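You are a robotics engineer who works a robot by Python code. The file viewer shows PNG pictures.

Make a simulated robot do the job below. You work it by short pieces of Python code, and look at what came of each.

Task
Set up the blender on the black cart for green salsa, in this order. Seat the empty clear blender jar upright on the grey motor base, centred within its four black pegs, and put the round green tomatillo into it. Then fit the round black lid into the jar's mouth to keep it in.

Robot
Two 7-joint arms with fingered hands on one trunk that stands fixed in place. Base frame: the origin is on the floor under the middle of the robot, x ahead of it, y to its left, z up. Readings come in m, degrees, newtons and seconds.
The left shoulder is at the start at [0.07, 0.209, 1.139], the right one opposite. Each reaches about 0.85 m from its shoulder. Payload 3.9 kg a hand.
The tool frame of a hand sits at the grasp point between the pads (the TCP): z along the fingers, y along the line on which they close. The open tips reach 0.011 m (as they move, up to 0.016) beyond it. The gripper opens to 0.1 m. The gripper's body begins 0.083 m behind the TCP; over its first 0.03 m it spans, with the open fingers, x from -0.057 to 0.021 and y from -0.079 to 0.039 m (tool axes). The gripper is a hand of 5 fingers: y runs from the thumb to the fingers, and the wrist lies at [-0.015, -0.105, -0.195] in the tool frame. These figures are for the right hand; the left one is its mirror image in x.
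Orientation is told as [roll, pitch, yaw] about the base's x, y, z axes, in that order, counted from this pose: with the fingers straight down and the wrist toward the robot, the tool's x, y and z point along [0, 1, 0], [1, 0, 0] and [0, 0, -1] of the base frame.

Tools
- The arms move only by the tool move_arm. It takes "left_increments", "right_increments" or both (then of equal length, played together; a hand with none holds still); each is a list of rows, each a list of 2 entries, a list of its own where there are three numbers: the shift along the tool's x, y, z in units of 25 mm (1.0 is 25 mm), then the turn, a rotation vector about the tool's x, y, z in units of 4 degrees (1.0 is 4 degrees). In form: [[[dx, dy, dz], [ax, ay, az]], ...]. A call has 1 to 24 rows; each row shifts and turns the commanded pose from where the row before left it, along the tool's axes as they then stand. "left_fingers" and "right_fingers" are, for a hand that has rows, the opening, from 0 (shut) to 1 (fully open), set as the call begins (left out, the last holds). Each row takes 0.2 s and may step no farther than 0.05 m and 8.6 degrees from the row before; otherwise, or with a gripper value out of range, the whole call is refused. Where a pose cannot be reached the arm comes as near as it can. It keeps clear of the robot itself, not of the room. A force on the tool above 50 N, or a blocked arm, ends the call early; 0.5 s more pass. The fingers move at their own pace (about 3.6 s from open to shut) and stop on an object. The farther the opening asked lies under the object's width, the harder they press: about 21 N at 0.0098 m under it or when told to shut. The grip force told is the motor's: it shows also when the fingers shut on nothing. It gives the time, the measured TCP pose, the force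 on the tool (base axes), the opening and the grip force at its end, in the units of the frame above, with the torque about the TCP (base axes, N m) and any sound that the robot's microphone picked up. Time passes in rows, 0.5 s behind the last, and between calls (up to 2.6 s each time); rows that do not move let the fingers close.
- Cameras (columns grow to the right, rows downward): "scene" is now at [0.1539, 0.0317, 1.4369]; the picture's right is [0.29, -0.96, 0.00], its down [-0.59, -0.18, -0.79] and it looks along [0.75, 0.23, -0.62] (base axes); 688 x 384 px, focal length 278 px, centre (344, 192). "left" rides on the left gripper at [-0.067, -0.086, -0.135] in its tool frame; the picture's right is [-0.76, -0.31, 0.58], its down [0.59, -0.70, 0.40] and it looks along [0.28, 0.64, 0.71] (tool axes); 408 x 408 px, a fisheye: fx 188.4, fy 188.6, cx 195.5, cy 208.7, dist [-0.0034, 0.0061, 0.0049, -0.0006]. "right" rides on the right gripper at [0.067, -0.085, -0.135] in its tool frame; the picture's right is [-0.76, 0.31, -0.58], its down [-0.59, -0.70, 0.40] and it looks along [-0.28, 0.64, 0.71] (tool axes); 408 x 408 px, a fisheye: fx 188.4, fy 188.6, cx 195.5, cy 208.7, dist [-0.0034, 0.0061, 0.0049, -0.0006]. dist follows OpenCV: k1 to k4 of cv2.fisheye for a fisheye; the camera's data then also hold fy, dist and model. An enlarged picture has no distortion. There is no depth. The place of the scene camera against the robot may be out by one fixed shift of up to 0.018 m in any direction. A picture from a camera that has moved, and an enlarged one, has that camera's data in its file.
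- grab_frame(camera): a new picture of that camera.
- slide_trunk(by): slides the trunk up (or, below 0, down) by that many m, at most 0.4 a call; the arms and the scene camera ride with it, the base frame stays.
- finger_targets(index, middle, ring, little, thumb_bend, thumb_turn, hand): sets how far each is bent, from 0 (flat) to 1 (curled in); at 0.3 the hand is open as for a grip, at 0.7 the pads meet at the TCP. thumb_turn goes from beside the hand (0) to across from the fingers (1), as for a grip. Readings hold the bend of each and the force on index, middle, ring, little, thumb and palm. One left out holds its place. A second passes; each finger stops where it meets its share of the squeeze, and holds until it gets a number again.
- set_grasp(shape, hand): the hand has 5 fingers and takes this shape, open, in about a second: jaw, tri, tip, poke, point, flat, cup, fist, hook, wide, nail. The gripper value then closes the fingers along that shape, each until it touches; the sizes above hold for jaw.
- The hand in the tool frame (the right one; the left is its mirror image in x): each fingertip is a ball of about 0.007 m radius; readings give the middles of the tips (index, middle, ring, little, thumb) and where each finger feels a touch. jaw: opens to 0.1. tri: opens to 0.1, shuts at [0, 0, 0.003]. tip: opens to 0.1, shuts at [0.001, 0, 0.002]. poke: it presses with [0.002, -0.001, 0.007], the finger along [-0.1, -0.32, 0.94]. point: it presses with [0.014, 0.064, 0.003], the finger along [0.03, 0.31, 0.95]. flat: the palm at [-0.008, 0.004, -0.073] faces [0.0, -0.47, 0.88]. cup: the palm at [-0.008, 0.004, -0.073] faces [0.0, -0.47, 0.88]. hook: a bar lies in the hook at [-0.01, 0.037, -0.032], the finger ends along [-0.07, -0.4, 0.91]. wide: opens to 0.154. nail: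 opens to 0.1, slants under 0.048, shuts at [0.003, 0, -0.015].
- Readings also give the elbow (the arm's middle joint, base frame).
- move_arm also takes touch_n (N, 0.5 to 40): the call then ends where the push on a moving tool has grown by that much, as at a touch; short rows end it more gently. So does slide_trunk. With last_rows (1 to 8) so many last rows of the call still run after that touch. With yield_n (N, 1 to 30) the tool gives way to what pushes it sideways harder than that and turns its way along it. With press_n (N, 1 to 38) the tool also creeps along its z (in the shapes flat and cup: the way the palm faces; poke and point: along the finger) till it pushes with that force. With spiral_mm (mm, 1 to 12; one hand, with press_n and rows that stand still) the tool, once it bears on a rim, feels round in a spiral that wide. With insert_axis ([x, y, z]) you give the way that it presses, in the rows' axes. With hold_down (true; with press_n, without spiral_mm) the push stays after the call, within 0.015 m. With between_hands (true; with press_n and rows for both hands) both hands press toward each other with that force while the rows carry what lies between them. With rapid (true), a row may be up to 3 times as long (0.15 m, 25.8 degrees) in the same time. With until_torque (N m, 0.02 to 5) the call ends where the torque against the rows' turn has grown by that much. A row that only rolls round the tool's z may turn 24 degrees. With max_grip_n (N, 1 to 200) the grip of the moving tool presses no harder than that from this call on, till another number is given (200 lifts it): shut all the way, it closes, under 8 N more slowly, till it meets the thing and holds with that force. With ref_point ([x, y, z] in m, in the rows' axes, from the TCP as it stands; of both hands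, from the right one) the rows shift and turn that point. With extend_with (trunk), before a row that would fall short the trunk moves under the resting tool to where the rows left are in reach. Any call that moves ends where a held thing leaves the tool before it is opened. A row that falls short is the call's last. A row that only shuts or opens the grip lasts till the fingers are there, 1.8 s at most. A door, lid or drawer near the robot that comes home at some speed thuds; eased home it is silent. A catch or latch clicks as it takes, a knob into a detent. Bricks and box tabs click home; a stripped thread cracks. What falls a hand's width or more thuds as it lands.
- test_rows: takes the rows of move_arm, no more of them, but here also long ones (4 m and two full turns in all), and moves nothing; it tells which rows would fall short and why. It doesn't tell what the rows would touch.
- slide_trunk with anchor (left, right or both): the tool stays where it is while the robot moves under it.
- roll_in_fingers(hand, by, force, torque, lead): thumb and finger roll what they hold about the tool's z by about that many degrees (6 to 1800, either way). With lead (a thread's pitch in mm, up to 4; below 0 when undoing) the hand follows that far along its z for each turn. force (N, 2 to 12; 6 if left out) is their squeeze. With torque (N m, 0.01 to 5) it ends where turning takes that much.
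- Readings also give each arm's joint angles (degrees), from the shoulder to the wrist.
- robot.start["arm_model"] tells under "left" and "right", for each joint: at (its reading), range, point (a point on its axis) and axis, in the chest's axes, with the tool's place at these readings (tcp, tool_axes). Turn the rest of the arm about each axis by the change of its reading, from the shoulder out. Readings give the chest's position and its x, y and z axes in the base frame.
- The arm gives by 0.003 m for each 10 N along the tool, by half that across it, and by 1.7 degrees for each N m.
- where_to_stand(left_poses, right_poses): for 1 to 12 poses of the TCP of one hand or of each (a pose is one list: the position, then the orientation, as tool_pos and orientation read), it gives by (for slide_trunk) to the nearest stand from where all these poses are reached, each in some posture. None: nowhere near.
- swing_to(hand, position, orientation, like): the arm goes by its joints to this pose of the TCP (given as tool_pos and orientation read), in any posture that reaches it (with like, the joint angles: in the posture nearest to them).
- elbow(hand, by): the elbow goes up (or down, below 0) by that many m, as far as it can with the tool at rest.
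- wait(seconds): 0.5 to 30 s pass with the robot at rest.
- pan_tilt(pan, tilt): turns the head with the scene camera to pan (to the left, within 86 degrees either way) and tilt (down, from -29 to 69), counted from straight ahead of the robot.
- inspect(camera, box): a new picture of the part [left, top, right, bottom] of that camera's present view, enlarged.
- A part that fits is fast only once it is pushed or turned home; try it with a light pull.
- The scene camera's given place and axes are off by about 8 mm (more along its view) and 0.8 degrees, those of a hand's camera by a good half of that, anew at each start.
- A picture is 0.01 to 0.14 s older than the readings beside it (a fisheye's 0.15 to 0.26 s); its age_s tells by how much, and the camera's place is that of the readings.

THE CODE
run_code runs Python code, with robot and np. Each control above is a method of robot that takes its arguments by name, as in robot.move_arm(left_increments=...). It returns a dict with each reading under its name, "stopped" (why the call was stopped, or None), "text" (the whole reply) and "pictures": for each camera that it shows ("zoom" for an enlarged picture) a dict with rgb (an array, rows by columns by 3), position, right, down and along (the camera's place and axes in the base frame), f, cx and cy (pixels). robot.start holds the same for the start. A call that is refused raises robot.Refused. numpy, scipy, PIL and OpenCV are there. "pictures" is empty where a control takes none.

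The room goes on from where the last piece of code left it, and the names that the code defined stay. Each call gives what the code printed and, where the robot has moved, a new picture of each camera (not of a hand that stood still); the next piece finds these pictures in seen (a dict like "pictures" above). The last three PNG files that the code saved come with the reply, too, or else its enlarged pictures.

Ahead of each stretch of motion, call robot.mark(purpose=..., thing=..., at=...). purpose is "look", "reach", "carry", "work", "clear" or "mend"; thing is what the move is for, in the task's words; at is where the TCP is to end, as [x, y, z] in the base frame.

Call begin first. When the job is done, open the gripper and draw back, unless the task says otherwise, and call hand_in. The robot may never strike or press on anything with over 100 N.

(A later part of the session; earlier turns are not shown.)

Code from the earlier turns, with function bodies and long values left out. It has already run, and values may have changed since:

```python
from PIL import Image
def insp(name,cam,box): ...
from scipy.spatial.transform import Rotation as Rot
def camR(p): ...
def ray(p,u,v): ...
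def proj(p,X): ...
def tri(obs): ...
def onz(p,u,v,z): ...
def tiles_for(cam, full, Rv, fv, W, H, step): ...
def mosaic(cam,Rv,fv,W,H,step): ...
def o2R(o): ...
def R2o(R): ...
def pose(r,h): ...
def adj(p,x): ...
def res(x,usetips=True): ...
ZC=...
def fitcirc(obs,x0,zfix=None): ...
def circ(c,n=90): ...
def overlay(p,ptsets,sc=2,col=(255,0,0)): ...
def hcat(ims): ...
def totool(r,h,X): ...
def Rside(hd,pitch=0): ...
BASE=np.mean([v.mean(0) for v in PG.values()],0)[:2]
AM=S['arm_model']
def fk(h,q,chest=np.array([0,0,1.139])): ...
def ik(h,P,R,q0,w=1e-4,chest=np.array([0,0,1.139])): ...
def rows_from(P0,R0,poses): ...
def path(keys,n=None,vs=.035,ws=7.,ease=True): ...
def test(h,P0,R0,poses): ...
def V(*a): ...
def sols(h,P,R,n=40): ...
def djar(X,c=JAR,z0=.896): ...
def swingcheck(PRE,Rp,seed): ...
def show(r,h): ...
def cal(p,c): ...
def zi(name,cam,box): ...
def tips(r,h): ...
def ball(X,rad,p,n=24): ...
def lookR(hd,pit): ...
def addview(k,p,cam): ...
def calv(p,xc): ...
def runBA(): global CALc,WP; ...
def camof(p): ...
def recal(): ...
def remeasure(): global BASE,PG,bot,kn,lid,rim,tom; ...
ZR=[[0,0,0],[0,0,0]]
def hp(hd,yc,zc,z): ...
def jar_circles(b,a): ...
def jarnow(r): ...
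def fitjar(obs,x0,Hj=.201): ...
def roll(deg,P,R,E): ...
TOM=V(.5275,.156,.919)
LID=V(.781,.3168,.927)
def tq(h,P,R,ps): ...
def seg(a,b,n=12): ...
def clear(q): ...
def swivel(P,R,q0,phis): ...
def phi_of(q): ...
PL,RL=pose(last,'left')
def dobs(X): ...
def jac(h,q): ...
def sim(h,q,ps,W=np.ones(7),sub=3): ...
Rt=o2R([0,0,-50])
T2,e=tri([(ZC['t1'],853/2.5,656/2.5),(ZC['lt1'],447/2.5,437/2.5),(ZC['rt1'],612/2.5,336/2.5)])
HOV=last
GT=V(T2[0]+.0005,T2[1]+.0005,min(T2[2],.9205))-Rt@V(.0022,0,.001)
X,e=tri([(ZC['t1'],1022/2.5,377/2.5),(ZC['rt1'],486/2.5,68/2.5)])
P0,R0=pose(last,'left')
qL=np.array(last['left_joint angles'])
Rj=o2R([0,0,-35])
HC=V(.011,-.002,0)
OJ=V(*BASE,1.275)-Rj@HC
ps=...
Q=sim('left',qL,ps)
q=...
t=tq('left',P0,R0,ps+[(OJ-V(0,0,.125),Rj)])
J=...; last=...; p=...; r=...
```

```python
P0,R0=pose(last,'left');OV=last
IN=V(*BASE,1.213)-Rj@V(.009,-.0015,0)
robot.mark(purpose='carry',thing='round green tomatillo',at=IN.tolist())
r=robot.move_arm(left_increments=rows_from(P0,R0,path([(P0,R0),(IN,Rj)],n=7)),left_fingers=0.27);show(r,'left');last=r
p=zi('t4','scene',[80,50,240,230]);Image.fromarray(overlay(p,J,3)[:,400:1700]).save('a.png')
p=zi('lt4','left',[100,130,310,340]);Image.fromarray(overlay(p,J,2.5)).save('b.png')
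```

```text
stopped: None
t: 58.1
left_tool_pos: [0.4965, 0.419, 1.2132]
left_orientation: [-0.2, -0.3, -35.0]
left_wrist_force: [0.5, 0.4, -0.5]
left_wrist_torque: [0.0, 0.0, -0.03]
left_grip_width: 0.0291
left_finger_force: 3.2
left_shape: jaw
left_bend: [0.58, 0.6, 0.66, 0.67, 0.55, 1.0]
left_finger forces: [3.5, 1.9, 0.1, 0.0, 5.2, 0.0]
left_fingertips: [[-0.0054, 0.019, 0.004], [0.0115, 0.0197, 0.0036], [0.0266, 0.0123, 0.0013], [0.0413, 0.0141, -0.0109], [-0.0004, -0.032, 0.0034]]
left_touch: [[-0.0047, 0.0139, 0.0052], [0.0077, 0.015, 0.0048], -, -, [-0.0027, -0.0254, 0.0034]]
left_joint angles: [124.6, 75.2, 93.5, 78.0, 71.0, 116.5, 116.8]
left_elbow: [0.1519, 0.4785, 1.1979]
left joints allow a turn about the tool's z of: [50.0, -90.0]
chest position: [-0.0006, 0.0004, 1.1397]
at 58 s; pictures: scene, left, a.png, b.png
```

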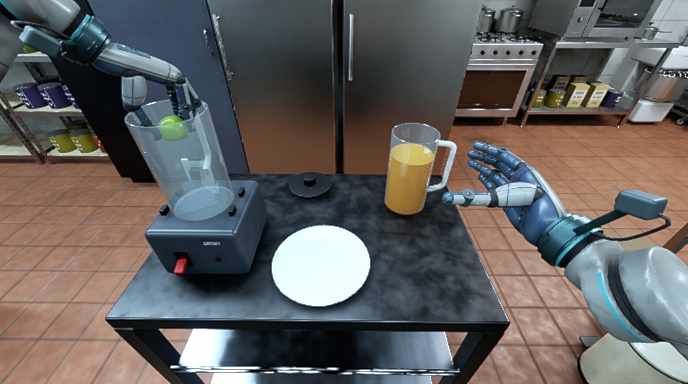

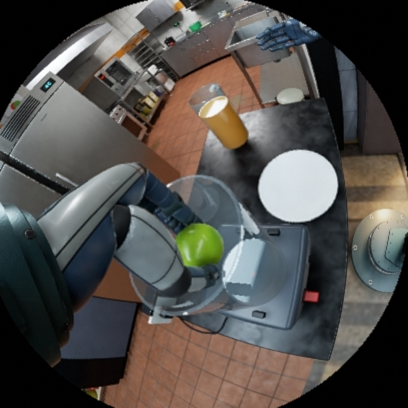

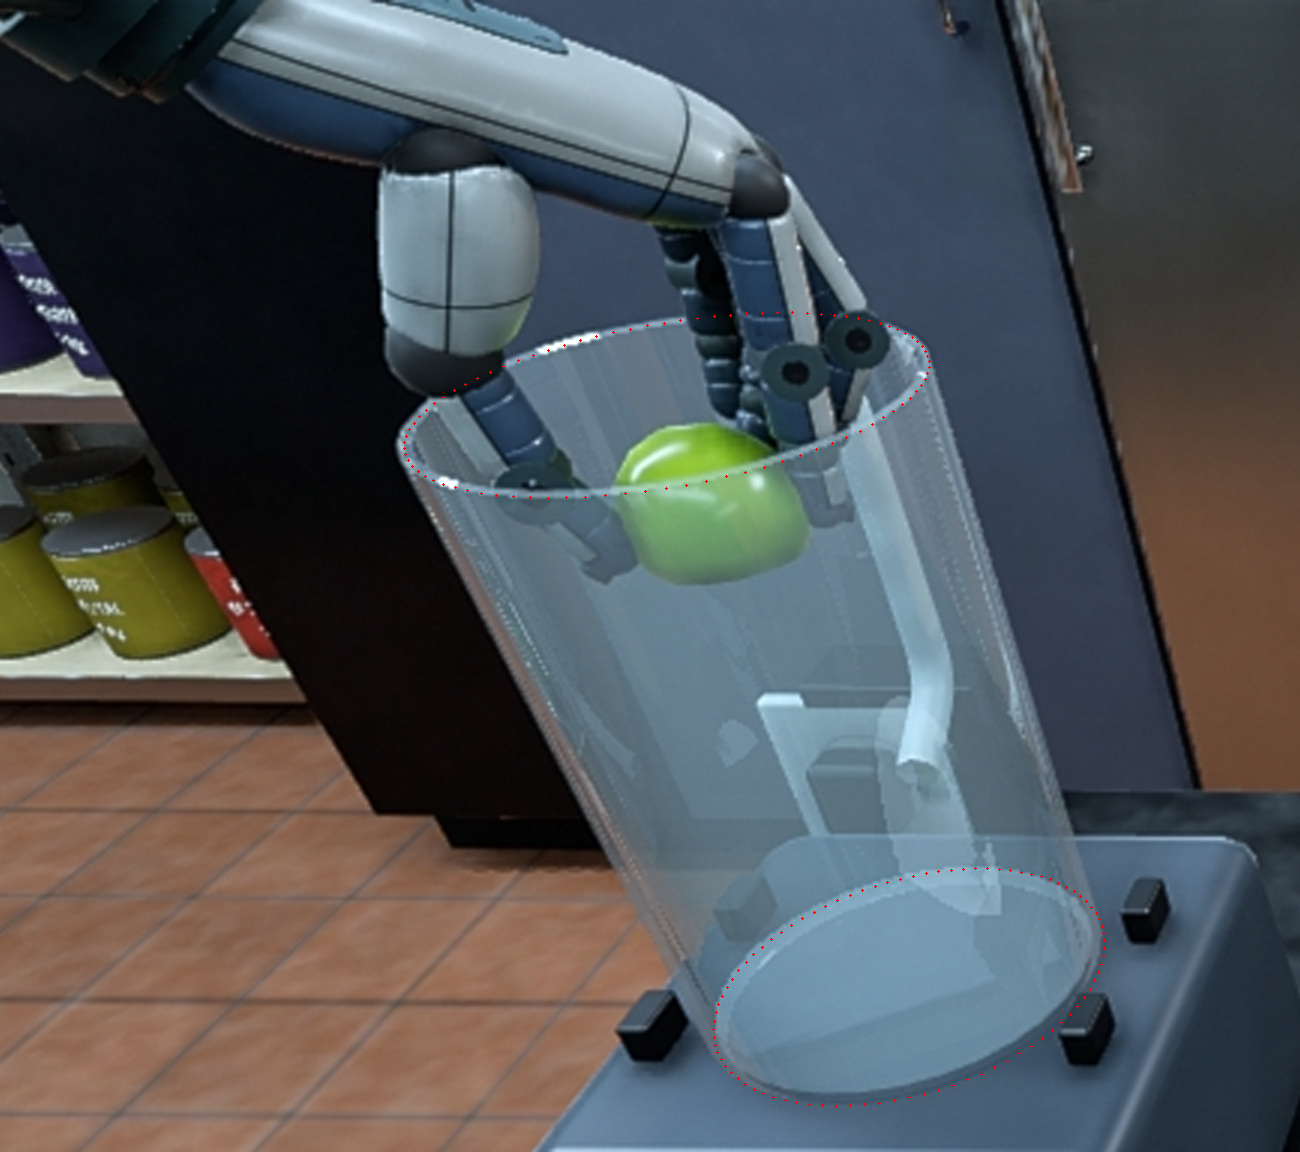

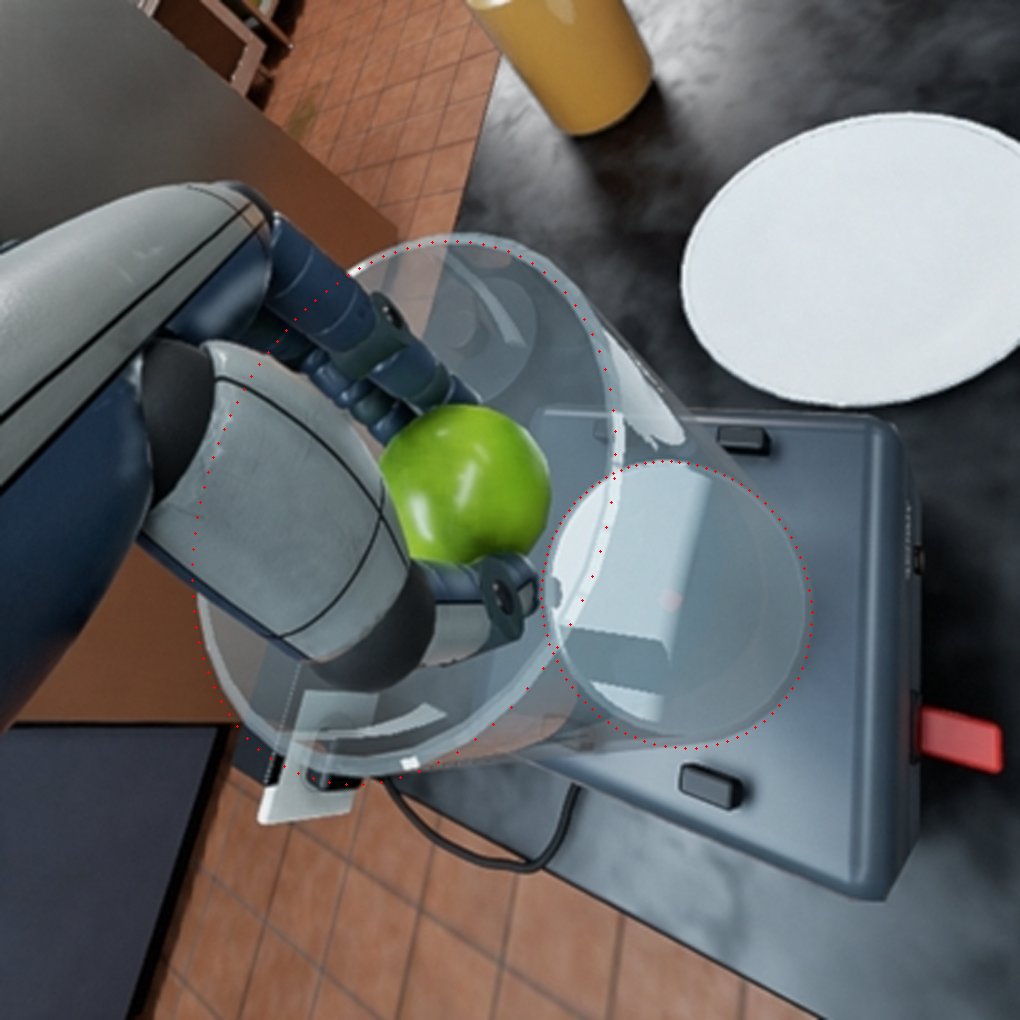

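```python
robot.mark(purpose='clear',thing='round green tomatillo',at=(IN+V(0,0,.07)).tolist())
r=robot.move_arm(left_increments=[ZR],left_fingers=0.45);show(r,'left');last=r
CH=np.array(last['chest position']);P0,R0=pose(last,'left');qL=np.array(last['left_joint angles'])
LO,HI=np.array(AM['left']['range']).T
def marg(Q): Q=np.array(Q);m=np.minimum(Q-LO,HI-Q).min(0);return round(m.min()),int(m.argmin())+1
def sweep(q,ph1):
    p,R,_=fk('left',q,CH);R=Rot.from_matrix(R).as_matrix();out=[]
    for ph in np.linspace(phi_of(q),ph1,9)[1:]:
        q=swivel(p,R,q,[ph])[0][1];out.append(q)
    return out
Rl=o2R([14,-1,-6])
for I1 in(V(.66,.2,1.06),V(.70,.22,1.03),V(.73,.24,1.02),V(.70,.25,1.10)):
  for yaw in(-14,-20,-26):
    Ri=o2R([14,-1,yaw])
    ps1=path([(P0,R0),(P0+V(0,0,.055),R0),(V(.535,.33,1.285),o2R([4,0,-32])),(V(.62,.23,1.19),o2R([10,0,yaw-5])),(I1,Ri)],vs=.034)
    Q1=sim('left',qL,ps1,sub=1)
    for ph in(72,):
        Q2=sweep(Q1[-1],ph);Q3=sim('left',Q2[-1],path([(I1,Ri),(LID+V(-.003,-.003,.05),Rl),(LID,Rl)],n=8),sub=1)
        print(I1,yaw,'A',marg(Q1),round(min(clear(q) for q in Q1[4:]),3),round(phi_of(Q1[-1])),'B',marg(Q2),round(min(map(clear,Q2)),3),'C',marg(Q3),round(min(map(clear,Q3)),3),round(phi_of(Q3[-1])),Q3[-1].round())
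```

```text
stopped: None
t: 59.3
left_tool_pos: [0.496, 0.4191, 1.2137]
left_orientation: [-0.2, -0.3, -35.0]
left_wrist_force: [-1.3, 0.9, -0.1]
left_mean force: [-0.36, 0.17, -0.13]
left_wrist_torque: [-0.01, -0.04, 0.02]
left_grip_width: 0.0455
left_finger_force: 0.1
left_shape: jaw
left_bend: [0.52, 0.52, 0.52, 0.53, 0.53, 1.0]
left_finger forces: [0.1, 0.6, 0.0, 0.3, 0.0, 0.1]
left_fingertips: [[-0.0055, 0.0299, 0.004], [0.0111, 0.0304, 0.0022], [0.0272, 0.0298, 0.0007], [0.0417, 0.0308, -0.0124], [0.0003, -0.0312, 0.0027]]
left_touch: [-, [0.0133, 0.0546, -0.0276], -, [0.0469, 0.0362, -0.0147], -]
left_joint angles: [124.6, 75.2, 93.5, 78.0, 71.0, 116.5, 116.8]
left_elbow: [0.1519, 0.4785, 1.1979]
left joints allow a turn about the tool's z of: [50.0, -90.0]
chest position: [-0.0009, 0.0004, 1.1397]
heard: thud
[0.66 0.2  1.06] -14 A (-9, 7) 0.03 0 B (-23, 7) 0.035 C (-11, 7) 0.027 66 [109.  16.  20.  40. 131.  37. 169.]
[0.66 0.2  1.06] -20 A (-3, 7) 0.028 -2 B (-15, 7) 0.033 C (1, 7) 0.033 72 [109.  14.  14.  40. 140.  36. 166.]
[0.66 0.2  1.06] -26 A (3, 7) 0.026 -3 B (-6, 7) 0.032 C (10, 7) 0.041 79 [110.  12.   7.  40. 151.  35. 162.]
[0.7  0.22 1.03] -14 A (-6, 7) 0.014 -1 B (-18, 7) 0.018 C (-5, 7) 0.03 68 [109.  16.  18.  40. 135.  37. 168.]
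[0.7  0.22 1.03] -20 A (1, 7) 0.012 -2 B (-9, 7) 0.015 C (8, 7) 0.037 75 [109.  13.  11.  40. 144.  35. 164.]
[0.7  0.22 1.03] -26 A (8, 7) 0.009 -4 B (0, 7) 0.012 C (8, 5) 0.042 82 [110.  11.   4.  40. 156.  34. 160.]
[0.73 0.24 1.02] -14 A (-1, 7) 0.004 -2 B (-10, 7) 0.007 C (3, 7) 0.033 72 [109.  14.  14.  40. 140.  36. 166.]
[0.73 0.24 1.02] -20 A (6, 7) 0.001 -3 B (-1, 7) 0.003 C (9, 7) 0.04 78 [110.  12.   8.  40. 149.  35. 163.]
[0.73 0.24 1.02] -26 A (14, 7) -0.002 -5 B (6, 5) 0.0 C (4, 5) 0.043 85 [110.  10.   2.  40. 160.  34. 159.]
[0.7  0.25 1.1 ] -14 A (4, 7) 0.012 -3 B (-4, 7) 0.019 C (7, 7) 0.036 74 [109.  14.  12.  40. 143.  36. 165.]
[0.7  0.25 1.1 ] -20 A (11, 7) 0.007 -4 B (4, 7) 0.014 C (10, 7) 0.042 80 [110.  11.   7.  40. 152.  35. 162.]
[0.7  0.25 1.1 ] -26 A (18, 7) 0.001 -6 B (7, 5) 0.008 C (3, 5) 0.044 86 [110.   9.   1.  40. 161.  34. 158.]
at 59 s; pictures: scene, left
```

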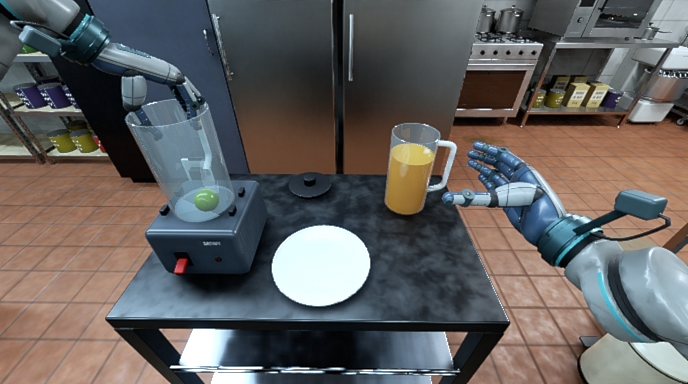

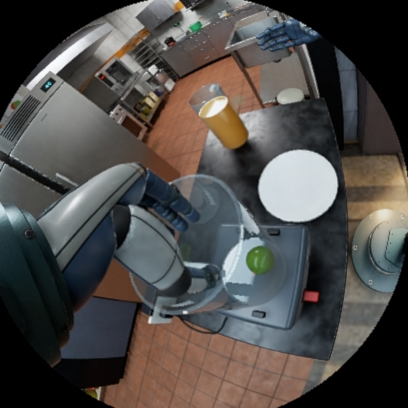

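```python
Ps=P0+R0@V(-.0015,-.002,0)
for I1 in(V(.65,.19,1.10),V(.67,.19,1.07),V(.66,.18,1.14)):
  for yaw in(-30,-36):
    Ri=o2R([12,-1,yaw])
    ps1=path([(Ps,R0),(Ps+V(0,0,.055),R0),(V(.53,.33,1.29),o2R([4,0,-35])),(V(.605,.22,1.215),o2R([9,0,yaw])),(I1,Ri)],vs=.034)
    Q1=sim('left',qL,ps1,sub=1)
    for ph in(60,66):
        Q2=sweep(Q1[-1],ph);Q3=sim('left',Q2[-1],path([(I1,Ri),(LID+V(-.003,-.003,.05),Rl),(LID,Rl)],n=8),sub=1)
        print(I1,yaw,ph,'A',marg(Q1),round(min(clear(q) for q in Q1[4:]),3),round(phi_of(Q1[-1])),'B',marg(Q2),round(min(map(clear,Q2)),3),round(fk('left',Q2[-1])[2][3][2]-fk('left',Q1[-1])[2][3][2],3),'C',marg(Q3),round(min(map(clear,Q3)),3),round(phi_of(Q3[-1])),Q3[-1].round())
p=zi('t5','scene',[110,85,250,245]);Image.fromarray(overlay(p,J,3)[:,400:1700]).save('a.png')
```

```text
[0.65 0.19 1.1 ] -30 60 A (10, 7) 0.028 -5 B (3, 7) 0.034 0.172 C (6, 7) 0.031 71 [109.  15.  15.  40. 139.  36. 166.]
[0.65 0.19 1.1 ] -30 66 A (10, 7) 0.028 -5 B (4, 7) 0.035 0.181 C (9, 7) 0.038 78 [110.  12.   8.  40. 149.  35. 163.]
[0.65 0.19 1.1 ] -36 60 A (17, 7) 0.025 -6 B (13, 7) 0.03 0.174 C (9, 7) 0.035 77 [110.  12.   9.  40. 148.  35. 163.]
[0.65 0.19 1.1 ] -36 66 A (17, 7) 0.025 -6 B (8, 5) 0.03 0.182 C (5, 5) 0.041 85 [110.  10.   2.  40. 159.  34. 159.]
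[0.67 0.19 1.07] -30 60 A (10, 7) 0.02 -5 B (3, 7) 0.024 0.168 C (6, 7) 0.031 71 [109.  15.  15.  40. 139.  36. 166.]
[0.67 0.19 1.07] -30 66 A (10, 7) 0.02 -5 B (3, 7) 0.025 0.176 C (9, 7) 0.038 78 [110.  12.   8.  40. 149.  35. 163.]
[0.67 0.19 1.07] -36 60 A (17, 7) 0.017 -6 B (13, 7) 0.02 0.169 C (9, 7) 0.032 77 [110.  12.   9.  40. 148.  35. 163.]
[0.67 0.19 1.07] -36 66 A (17, 7) 0.017 -6 B (8, 5) 0.021 0.177 C (5, 5) 0.039 85 [110.  10.   2.  40. 159.  34. 159.]
[0.66 0.18 1.14] -30 60 A (14, 7) 0.03 -5 B (8, 7) 0.04 0.155 C (6, 7) 0.032 71 [109.  15.  15.  40. 139.  36. 166.]
[0.66 0.18 1.14] -30 66 A (14, 7) 0.03 -5 B (8, 7) 0.041 0.162 C (9, 7) 0.038 78 [110.  12.   9.  40. 149.  35. 163.]
[0.66 0.18 1.14] -36 60 A (21, 7) 0.026 -6 B (17, 7) 0.036 0.156 C (8, 7) 0.034 76 [110.  13.  10.  40. 147.  35. 164.]
[0.66 0.18 1.14] -36 66 A (21, 7) 0.026 -6 B (10, 5) 0.037 0.164 C (8, 5) 0.04 83 [110.  10.   4.  40. 156.  34. 160.]
at 59 s; pictures: a.png
```

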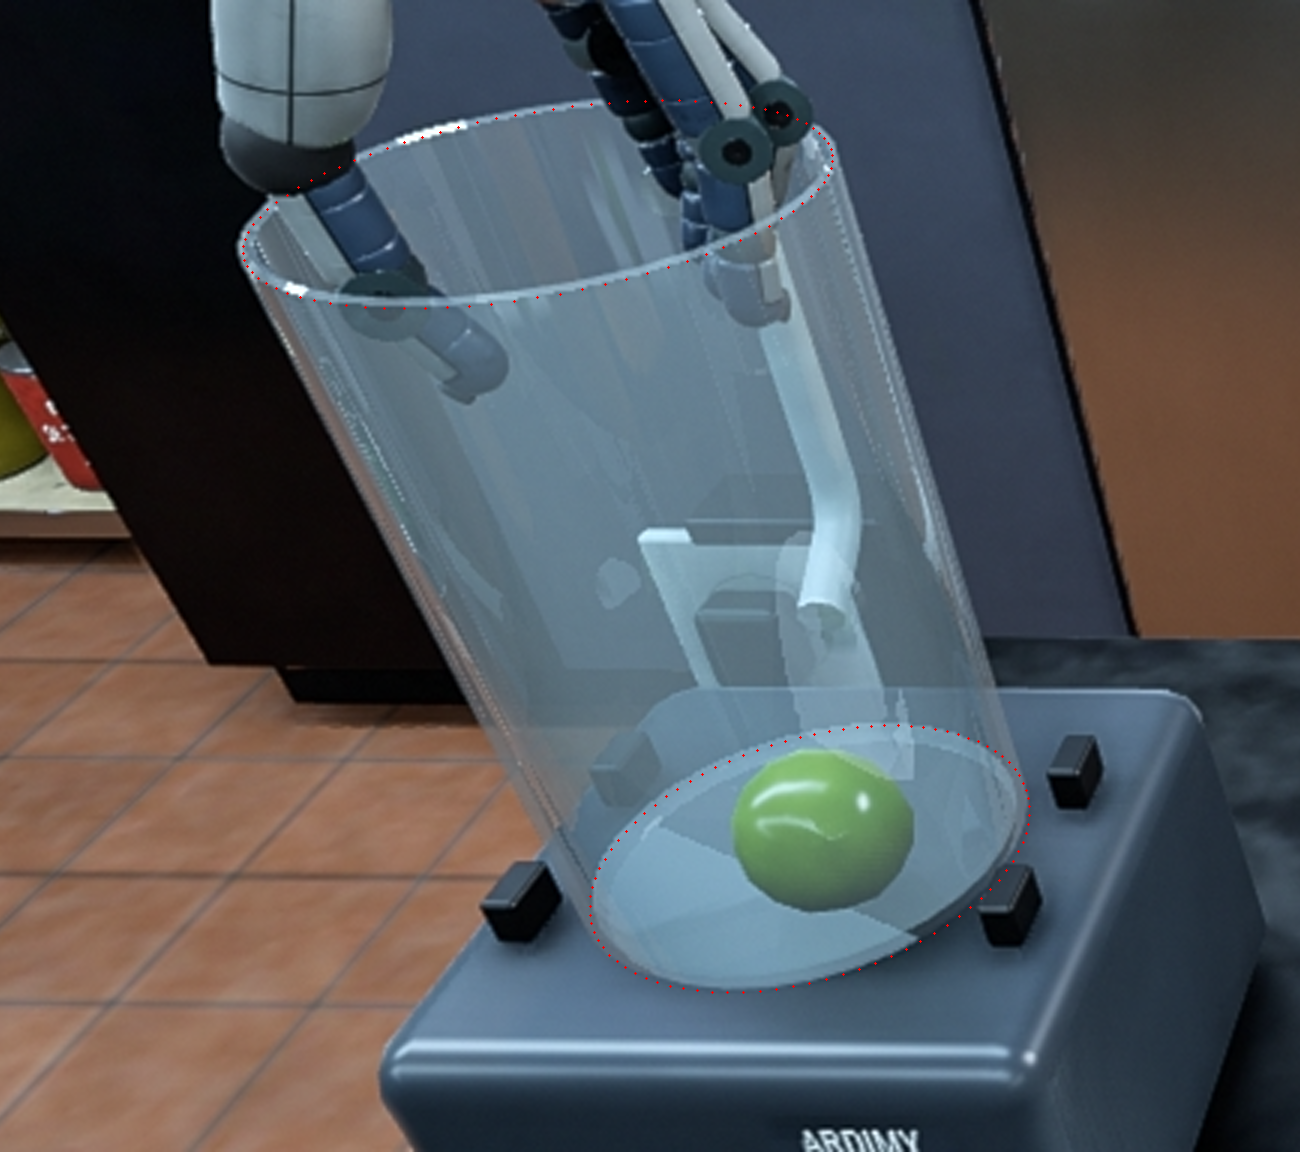

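```python
I1=V(.65,.185,1.14);Ri=o2R([12,-1,-32])
ps1=[(Ps+V(0,0,.003),R0)]+path([(Ps+V(0,0,.003),R0),(Ps+V(0,0,.055),R0),(V(.525,.33,1.292),o2R([4,0,-34])),(V(.595,.22,1.23),o2R([9,0,-32])),(I1,Ri)],vs=.034)
Q1=sim('left',qL,ps1);print([round(clear(q),3).item() for q in Q1])
t=tq('left',P0,R0,ps1);print(t)
if 'every row' in t:
    robot.mark(purpose='reach',thing='round black lid',at=LID.tolist())
    r=robot.move_arm(left_increments=rows_from(P0,R0,ps1));last=r;qL=np.array(r['left_joint angles']);print(r['stopped'],qL,Q1[-1].round(1),phi_of(qL))
    CH=np.array(last['chest position'])
    Q2=sweep(qL,68);by=fk('left',Q2[-1])[2][3][2]-fk('left',qL)[2][3][2];print(by,marg(Q2),min(map(clear,Q2)))
    if not r['stopped'] and min(map(clear,Q2))>.025:
        r=robot.elbow(hand='left',by=float(by));show(r,'left');last=r;qL=np.array(r['left_joint angles']);print(phi_of(qL),Q2[-1].round())
```

```text
[-0.015, -0.015, 0.01, 0.027, 0.038, 0.043, 0.048, 0.057, 0.074, 0.082, 0.069, 0.056, 0.043, 0.034, 0.031]
every row is in reach
None [105.7  45.5  98.7  81.9  58.6  88.7 156.1] [106.9  45.4  97.4  81.6  59.5  87.7 156.5] -6.607931078786295
0.17500682618082797 (10, 7) 0.04108538325189679
stopped: None
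t: 65.0
left_tool_pos: [0.6489, 0.1866, 1.1369]
left_orientation: [11.8, -0.6, -32.0]
left_wrist_force: [0.1, -0.2, 0.3]
left_wrist_torque: [-0.03, 0.0, -0.01]
left_grip_width: 0.0433
left_finger_force: 0.1
left_shape: jaw
left_bend: [0.52, 0.52, 0.52, 0.52, 0.53, 1.0]
left_finger forces: [0.0, 0.0, 0.1, 0.0, 0.0, 0.0]
left_fingertips: [[-0.0064, 0.0293, 0.0046], [0.0111, 0.0291, 0.0042], [0.0272, 0.0298, 0.0007], [0.0425, 0.032, -0.0119], [0.0003, -0.0312, 0.0027]]
left_joint angles: [153.5, 19.2, 18.7, 81.8, 144.8, 45.4, 146.0]
left_elbow: [0.2181, 0.2978, 1.3722]
chest position: [0.0012, -0.0001, 1.1387]
62.96141198333929 [154.  16.  15.  82. 153.  44. 142.]
at 65 s; pictures: scene, left
```

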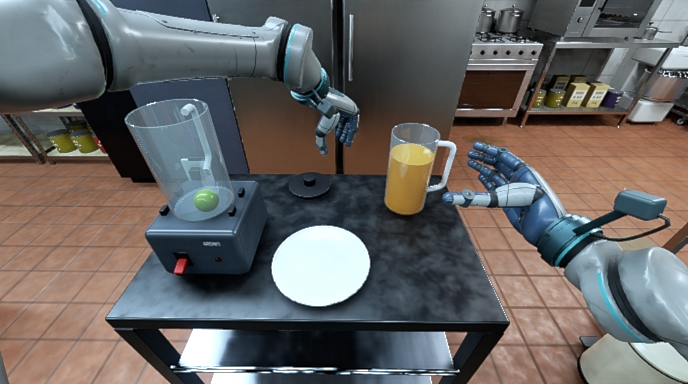

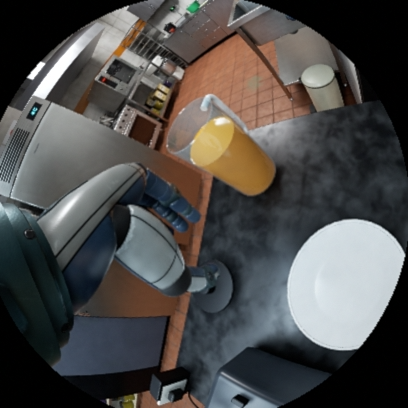

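```python
CH=np.array(last['chest position']);P0,R0=pose(last,'left')
Rl=o2R([13,-1,-4]);GL=V(.781,.3168,.929)-Rl@V(.0025,0,.0035)
ps=path([(P0,R0),(V(.735,.265,1.045),o2R([13,-1,-15])),(GL+V(0,0,.05),Rl)],vs=.028)
Q=sim('left',qL,ps+[(GL,Rl)])
for q in Q[::2]+Q[-1:]: print(q.round(),round(phi_of(q)),round(clear(q),3))
t=tq('left',P0,R0,ps+[(GL,Rl)]);print(t)
if 'every row' in t and min(map(clear,Q))>.028:
    r=robot.move_arm(left_increments=rows_from(P0,R0,ps),left_fingers=0.56);show(r,'left');last=r;qL=np.array(r['left_joint angles']);CH=np.array(last['chest position']);print(phi_of(qL),clear(qL))
    LC=[circ([.781,.3168,.915,.0637]),circ([.781,.3168,.938,.018],30)]
    def look3(name,X,sets,half=(45,55,35),sc=(2.2,2.5,2.5)):
        for cam,hf,s_,fn in zip(('scene','left','right'),half,sc,'abc'):
            f=robot.grab_frame(camera=cam)['pictures'][cam];uv=proj(cal(f,cam),X)[0];h,w=f['rgb'].shape[:2]
            p=zi({'scene':'s','left':'l','right':'r'}[cam]+name,cam,[max(0,int(uv[0]-hf)),max(0,int(uv[1]-hf)),min(w,int(uv[0]+hf)),min(h,int(uv[1]+hf))])
            q=dict(p);q['rgb']=(255*(p['rgb']/255.)**.7).astype(np.uint8)
            Image.fromarray(overlay(q,sets+[ball(t,.007,p,16) for t in tips(last,'left')[[0,1,4]]],s_)).save(fn+'.png')
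    look3('k1',V(.781,.3168,.95),LC,half=(35,50,35))
```

```text
[153.  19.  18.  81. 145.  45. 147.] 63 0.09
[147.  18.  16.  77. 145.  42. 150.] 66 0.098
[140.  16.  13.  70. 145.  39. 155.] 69 0.076
[132.  14.  11.  62. 146.  38. 159.] 73 0.058
[122.  13.   9.  50. 147.  39. 162.] 76 0.047
[116.  12.   8.  41. 147.  41. 163.] 78 0.044
[111.  12.   8.  42. 148.  35. 166.] 78 0.042
every row is in reach
stopped: None
t: 67.7
left_tool_pos: [0.7827, 0.3124, 0.9815]
left_orientation: [12.9, -1.1, -4.2]
left_wrist_force: [0.0, 0.3, -0.9]
left_wrist_torque: [0.0, 0.02, 0.02]
left_grip_width: 0.0553
left_finger_force: 0.0
left_shape: jaw
left_bend: [0.47, 0.47, 0.48, 0.48, 0.49, 1.0]
left_finger forces: [0.0, 0.1, 0.0, 0.1, 0.0, 0.1]
left_fingertips: [[-0.0056, 0.0353, 0.004], [0.0103, 0.0352, 0.0038], [0.0271, 0.0335, -0.0003], [0.0416, 0.0368, -0.0131], [0.0, -0.0358, 0.003]]
left_joint angles: [114.3, 13.3, 13.0, 39.7, 140.8, 42.7, 164.3]
left_elbow: [0.338, 0.2699, 1.2282]
left joints allow a turn about the tool's z of: [20.0, -10.0]
chest position: [0.0011, -0.0006, 1.1388]
72.69434434042802 0.040443251844896964
at 68 s; pictures: scene, left, a.png, b.png, c.png
```

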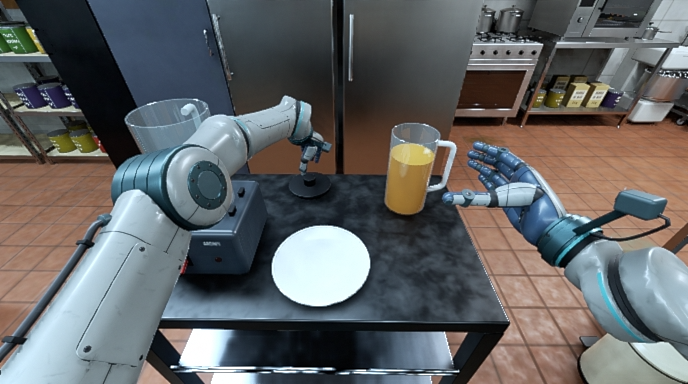

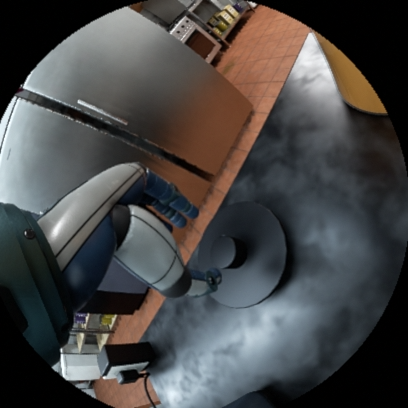

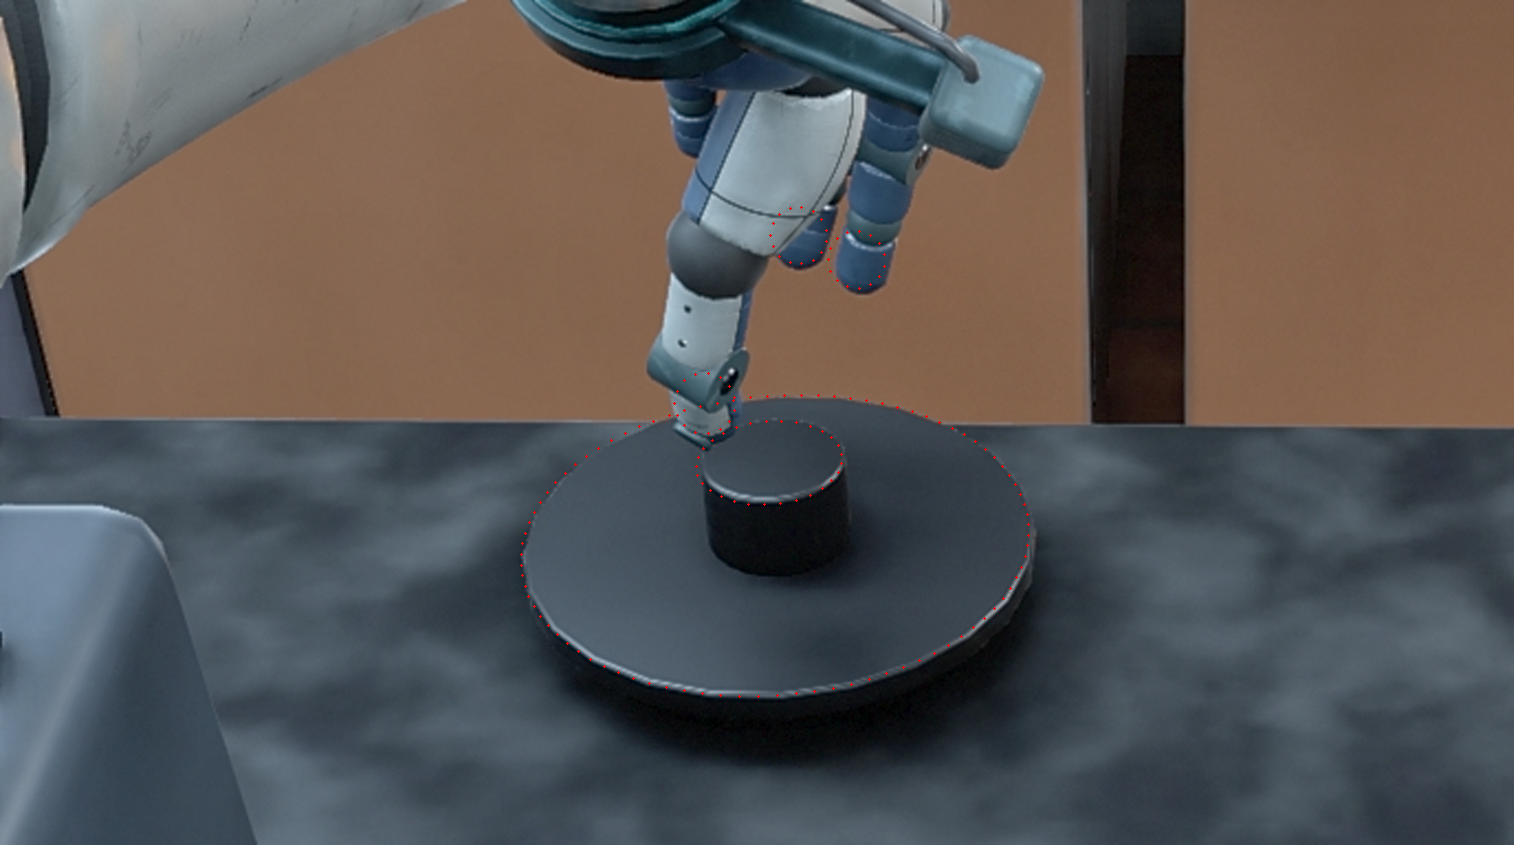

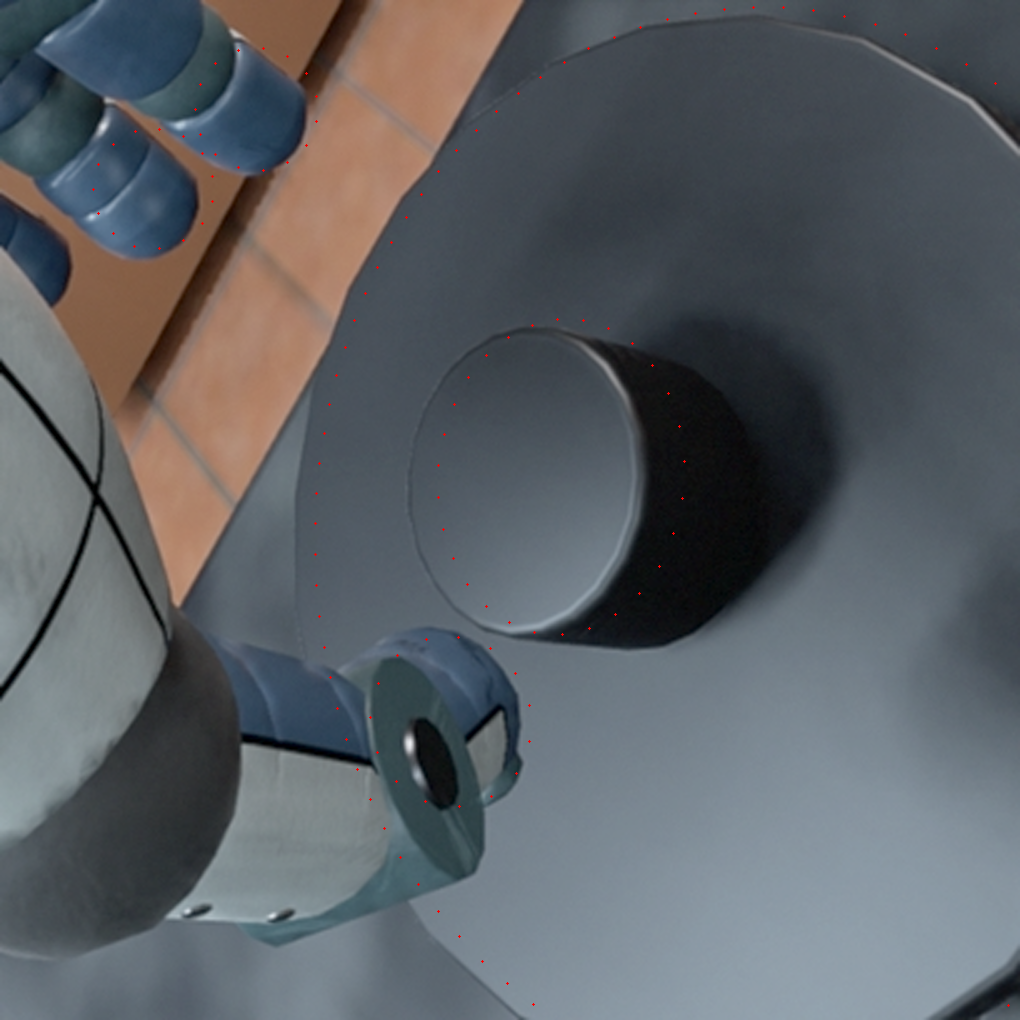

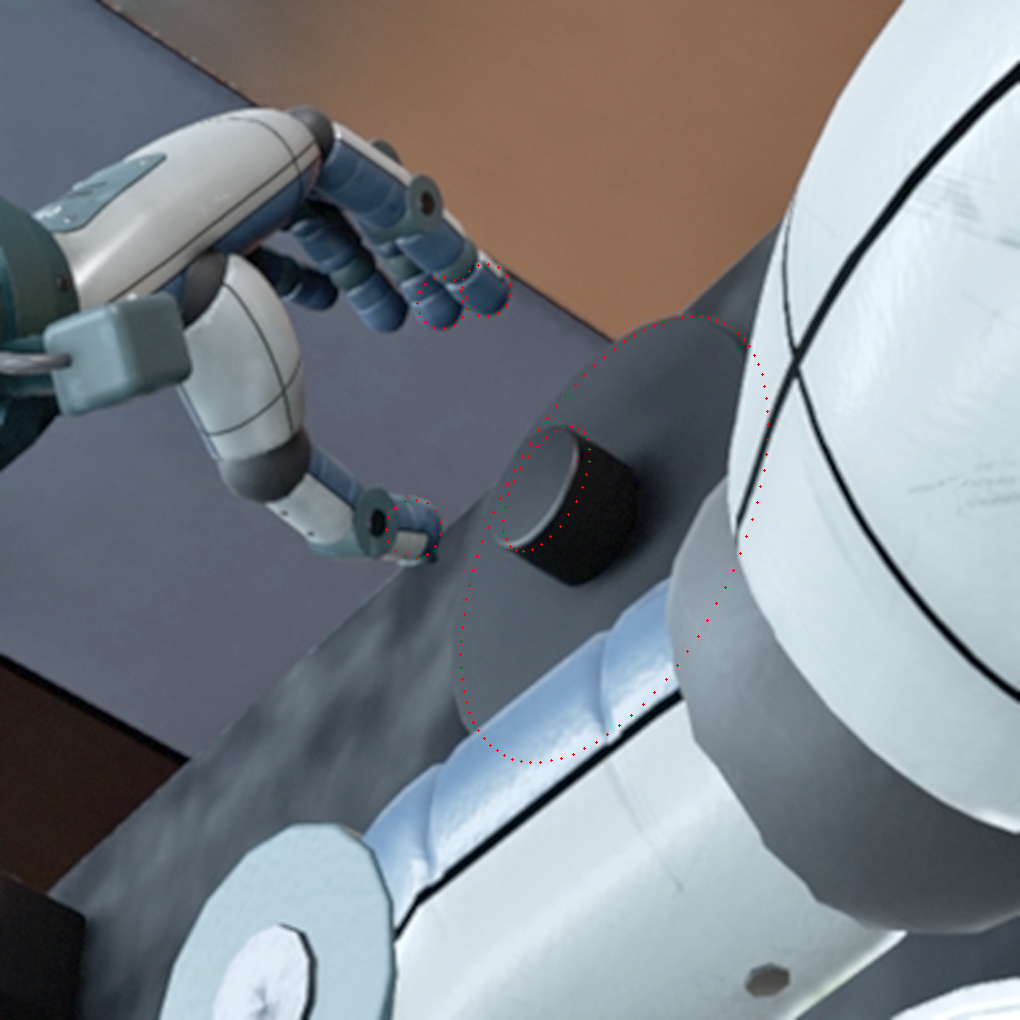

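```python
def S_(pts,s): return [(u/s,v/s) for u,v in pts]
kn,e=fitcirc([(ZC['lk1'],S_([(407,490),(535,327),(648,470),(520,636),(600,603),(445,383),(610,362)],2.5)),(ZC['sk1'],S_([(703,462),(775,420),(846,458),(770,502)],2.2)),(ZC['rk1'],S_([(497,535),(563,426),(580,455),(548,528),(520,465)],2.5))],[.78,.317,.94,.018]);print(kn,e)
lid,e=fitcirc([(ZC['lk1'],S_([(297,495),(350,285),(550,62),(760,15),(975,100),(425,925)],2.5)),(ZC['sk1'],S_([(524,560),(780,396),(1036,540),(765,697)],2.2)),(ZC['rk1'],S_([(455,655),(680,316),(545,405)],2.5))],[.78,.317,.915,.063]);print(lid,e)
print(tri([(ZC['lk1'],527/2.5,482/2.5),(ZC['sk1'],774/2.2,461/2.2),(ZC['rk1'],538/2.5,488/2.5)]))
for i,(a_,b_,c_) in enumerate((((250,118),(863,266),(486,291)),((146,205),(800,241),(438,305)))):
    print(tri([(ZC['lk1'],a_[0]/2.5,a_[1]/2.5),(ZC['sk1'],b_[0]/2.2,b_[1]/2.2),(ZC['rk1'],c_[0]/2.5,c_[1]/2.5)]),tips(last,'left')[i])
```

```text
[0.7826 0.3192 0.9382 0.0176] [ 2.6 -0.2 -1.4  0.7 -0.3  0.9 -1.  -2.9 -1.5  3.2  2.   1.4 -0.1 -1.2 -0.8 -1.4]
[0.7817 0.3184 0.9157 0.0645] [ 1.3  1.3 -0.  -1.2 -2.1  0.4 -2.7 -3.1  2.6  1.6 -0.3 -0.7  2.9]
(array([0.7801, 0.3169, 0.9405]), array([0.002 , 0.0021, 0.0003]))
(array([0.8166, 0.3045, 0.9773]), array([0.0017, 0.0017, 0.0003])) [0.8177 0.3053 0.977 ]
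(array([0.816 , 0.32  , 0.9821]), array([0.0013, 0.0013, 0.0007])) [0.8186 0.3207 0.9808]
at 68 s; pictures: none, as the robot has not moved
```

```python
P0,R0=pose(last,'left')
Rl=o2R([13,-1,-5]);GL=V(.7822,.3185,.929)-Rl@V(.0018,-.0015,.0035)
ps=path([(P0,R0),(GL+V(0,0,.025),Rl),(GL,Rl)],n=6)
Q=sim('left',qL,ps);print(Q[-1].round(),min(map(clear,Q)))
t=tq('left',P0,R0,ps);print(t)
if 'every row' in t and min(map(clear,Q))>.025:
    robot.mark(purpose='reach',thing='round black lid',at=GL.tolist())
    r=robot.move_arm(left_increments=rows_from(P0,R0,ps));last=r;print(GL,r['left_tool_pos'],r['left_finger forces'],r['left_wrist_force'])
    if max(r['left_finger forces'])<.5 and np.linalg.norm(GL-r['left_tool_pos'])<.003:
        r=robot.move_arm(left_increments=[ZR]*2,left_fingers=0.1,max_grip_n=12);last=r
    show(r,'left')
    LC=[circ([.7815,.318,.916,.0637]),circ([.7815,.318,.9395,.018],30)]
    look3('k2',V(.781,.3168,.93),LC,half=(35,60,35))
```

```text
[110.  14.  14.  40. 141.  37. 165.] 0.03400393108625251
every row is in reach
[0.7834 0.3158 0.932 ] [0.7843, 0.3153, 0.9341] [0.0, 0.0, 0.0, 0.0, 0.8, 0.1] [-0.2, 0.1, 1.2]
stopped: None
t: 69.1
left_tool_pos: [0.7843, 0.3153, 0.9341]
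left_orientation: [12.9, -1.1, -4.8]
left_wrist_force: [-0.2, 0.1, 1.2]
left_wrist_torque: [-0.01, 0.03, 0.0]
left_grip_width: 0.0553
left_finger_force: 0.1
left_shape: jaw
left_bend: [0.47, 0.47, 0.48, 0.48, 0.49, 1.0]
left_finger forces: [0.0, 0.0, 0.0, 0.0, 0.8, 0.1]
left_fingertips: [[-0.0056, 0.0353, 0.004], [0.0103, 0.0352, 0.0038], [0.0271, 0.0335, -0.0003], [0.0416, 0.0368, -0.0131], [0.0, -0.0358, 0.003]]
left_touch: [-, -, -, -, [-0.0044, -0.0387, 0.0119]]
left_joint angles: [109.3, 14.1, 14.0, 39.2, 140.7, 37.5, 166.0]
left_elbow: [0.3465, 0.2718, 1.2048]
left joints allow a turn about the tool's z of: [20.0, 0.0]
chest position: [0.0012, -0.0005, 1.1388]
at 69 s; pictures: scene, left, a.png, b.png, c.png
```

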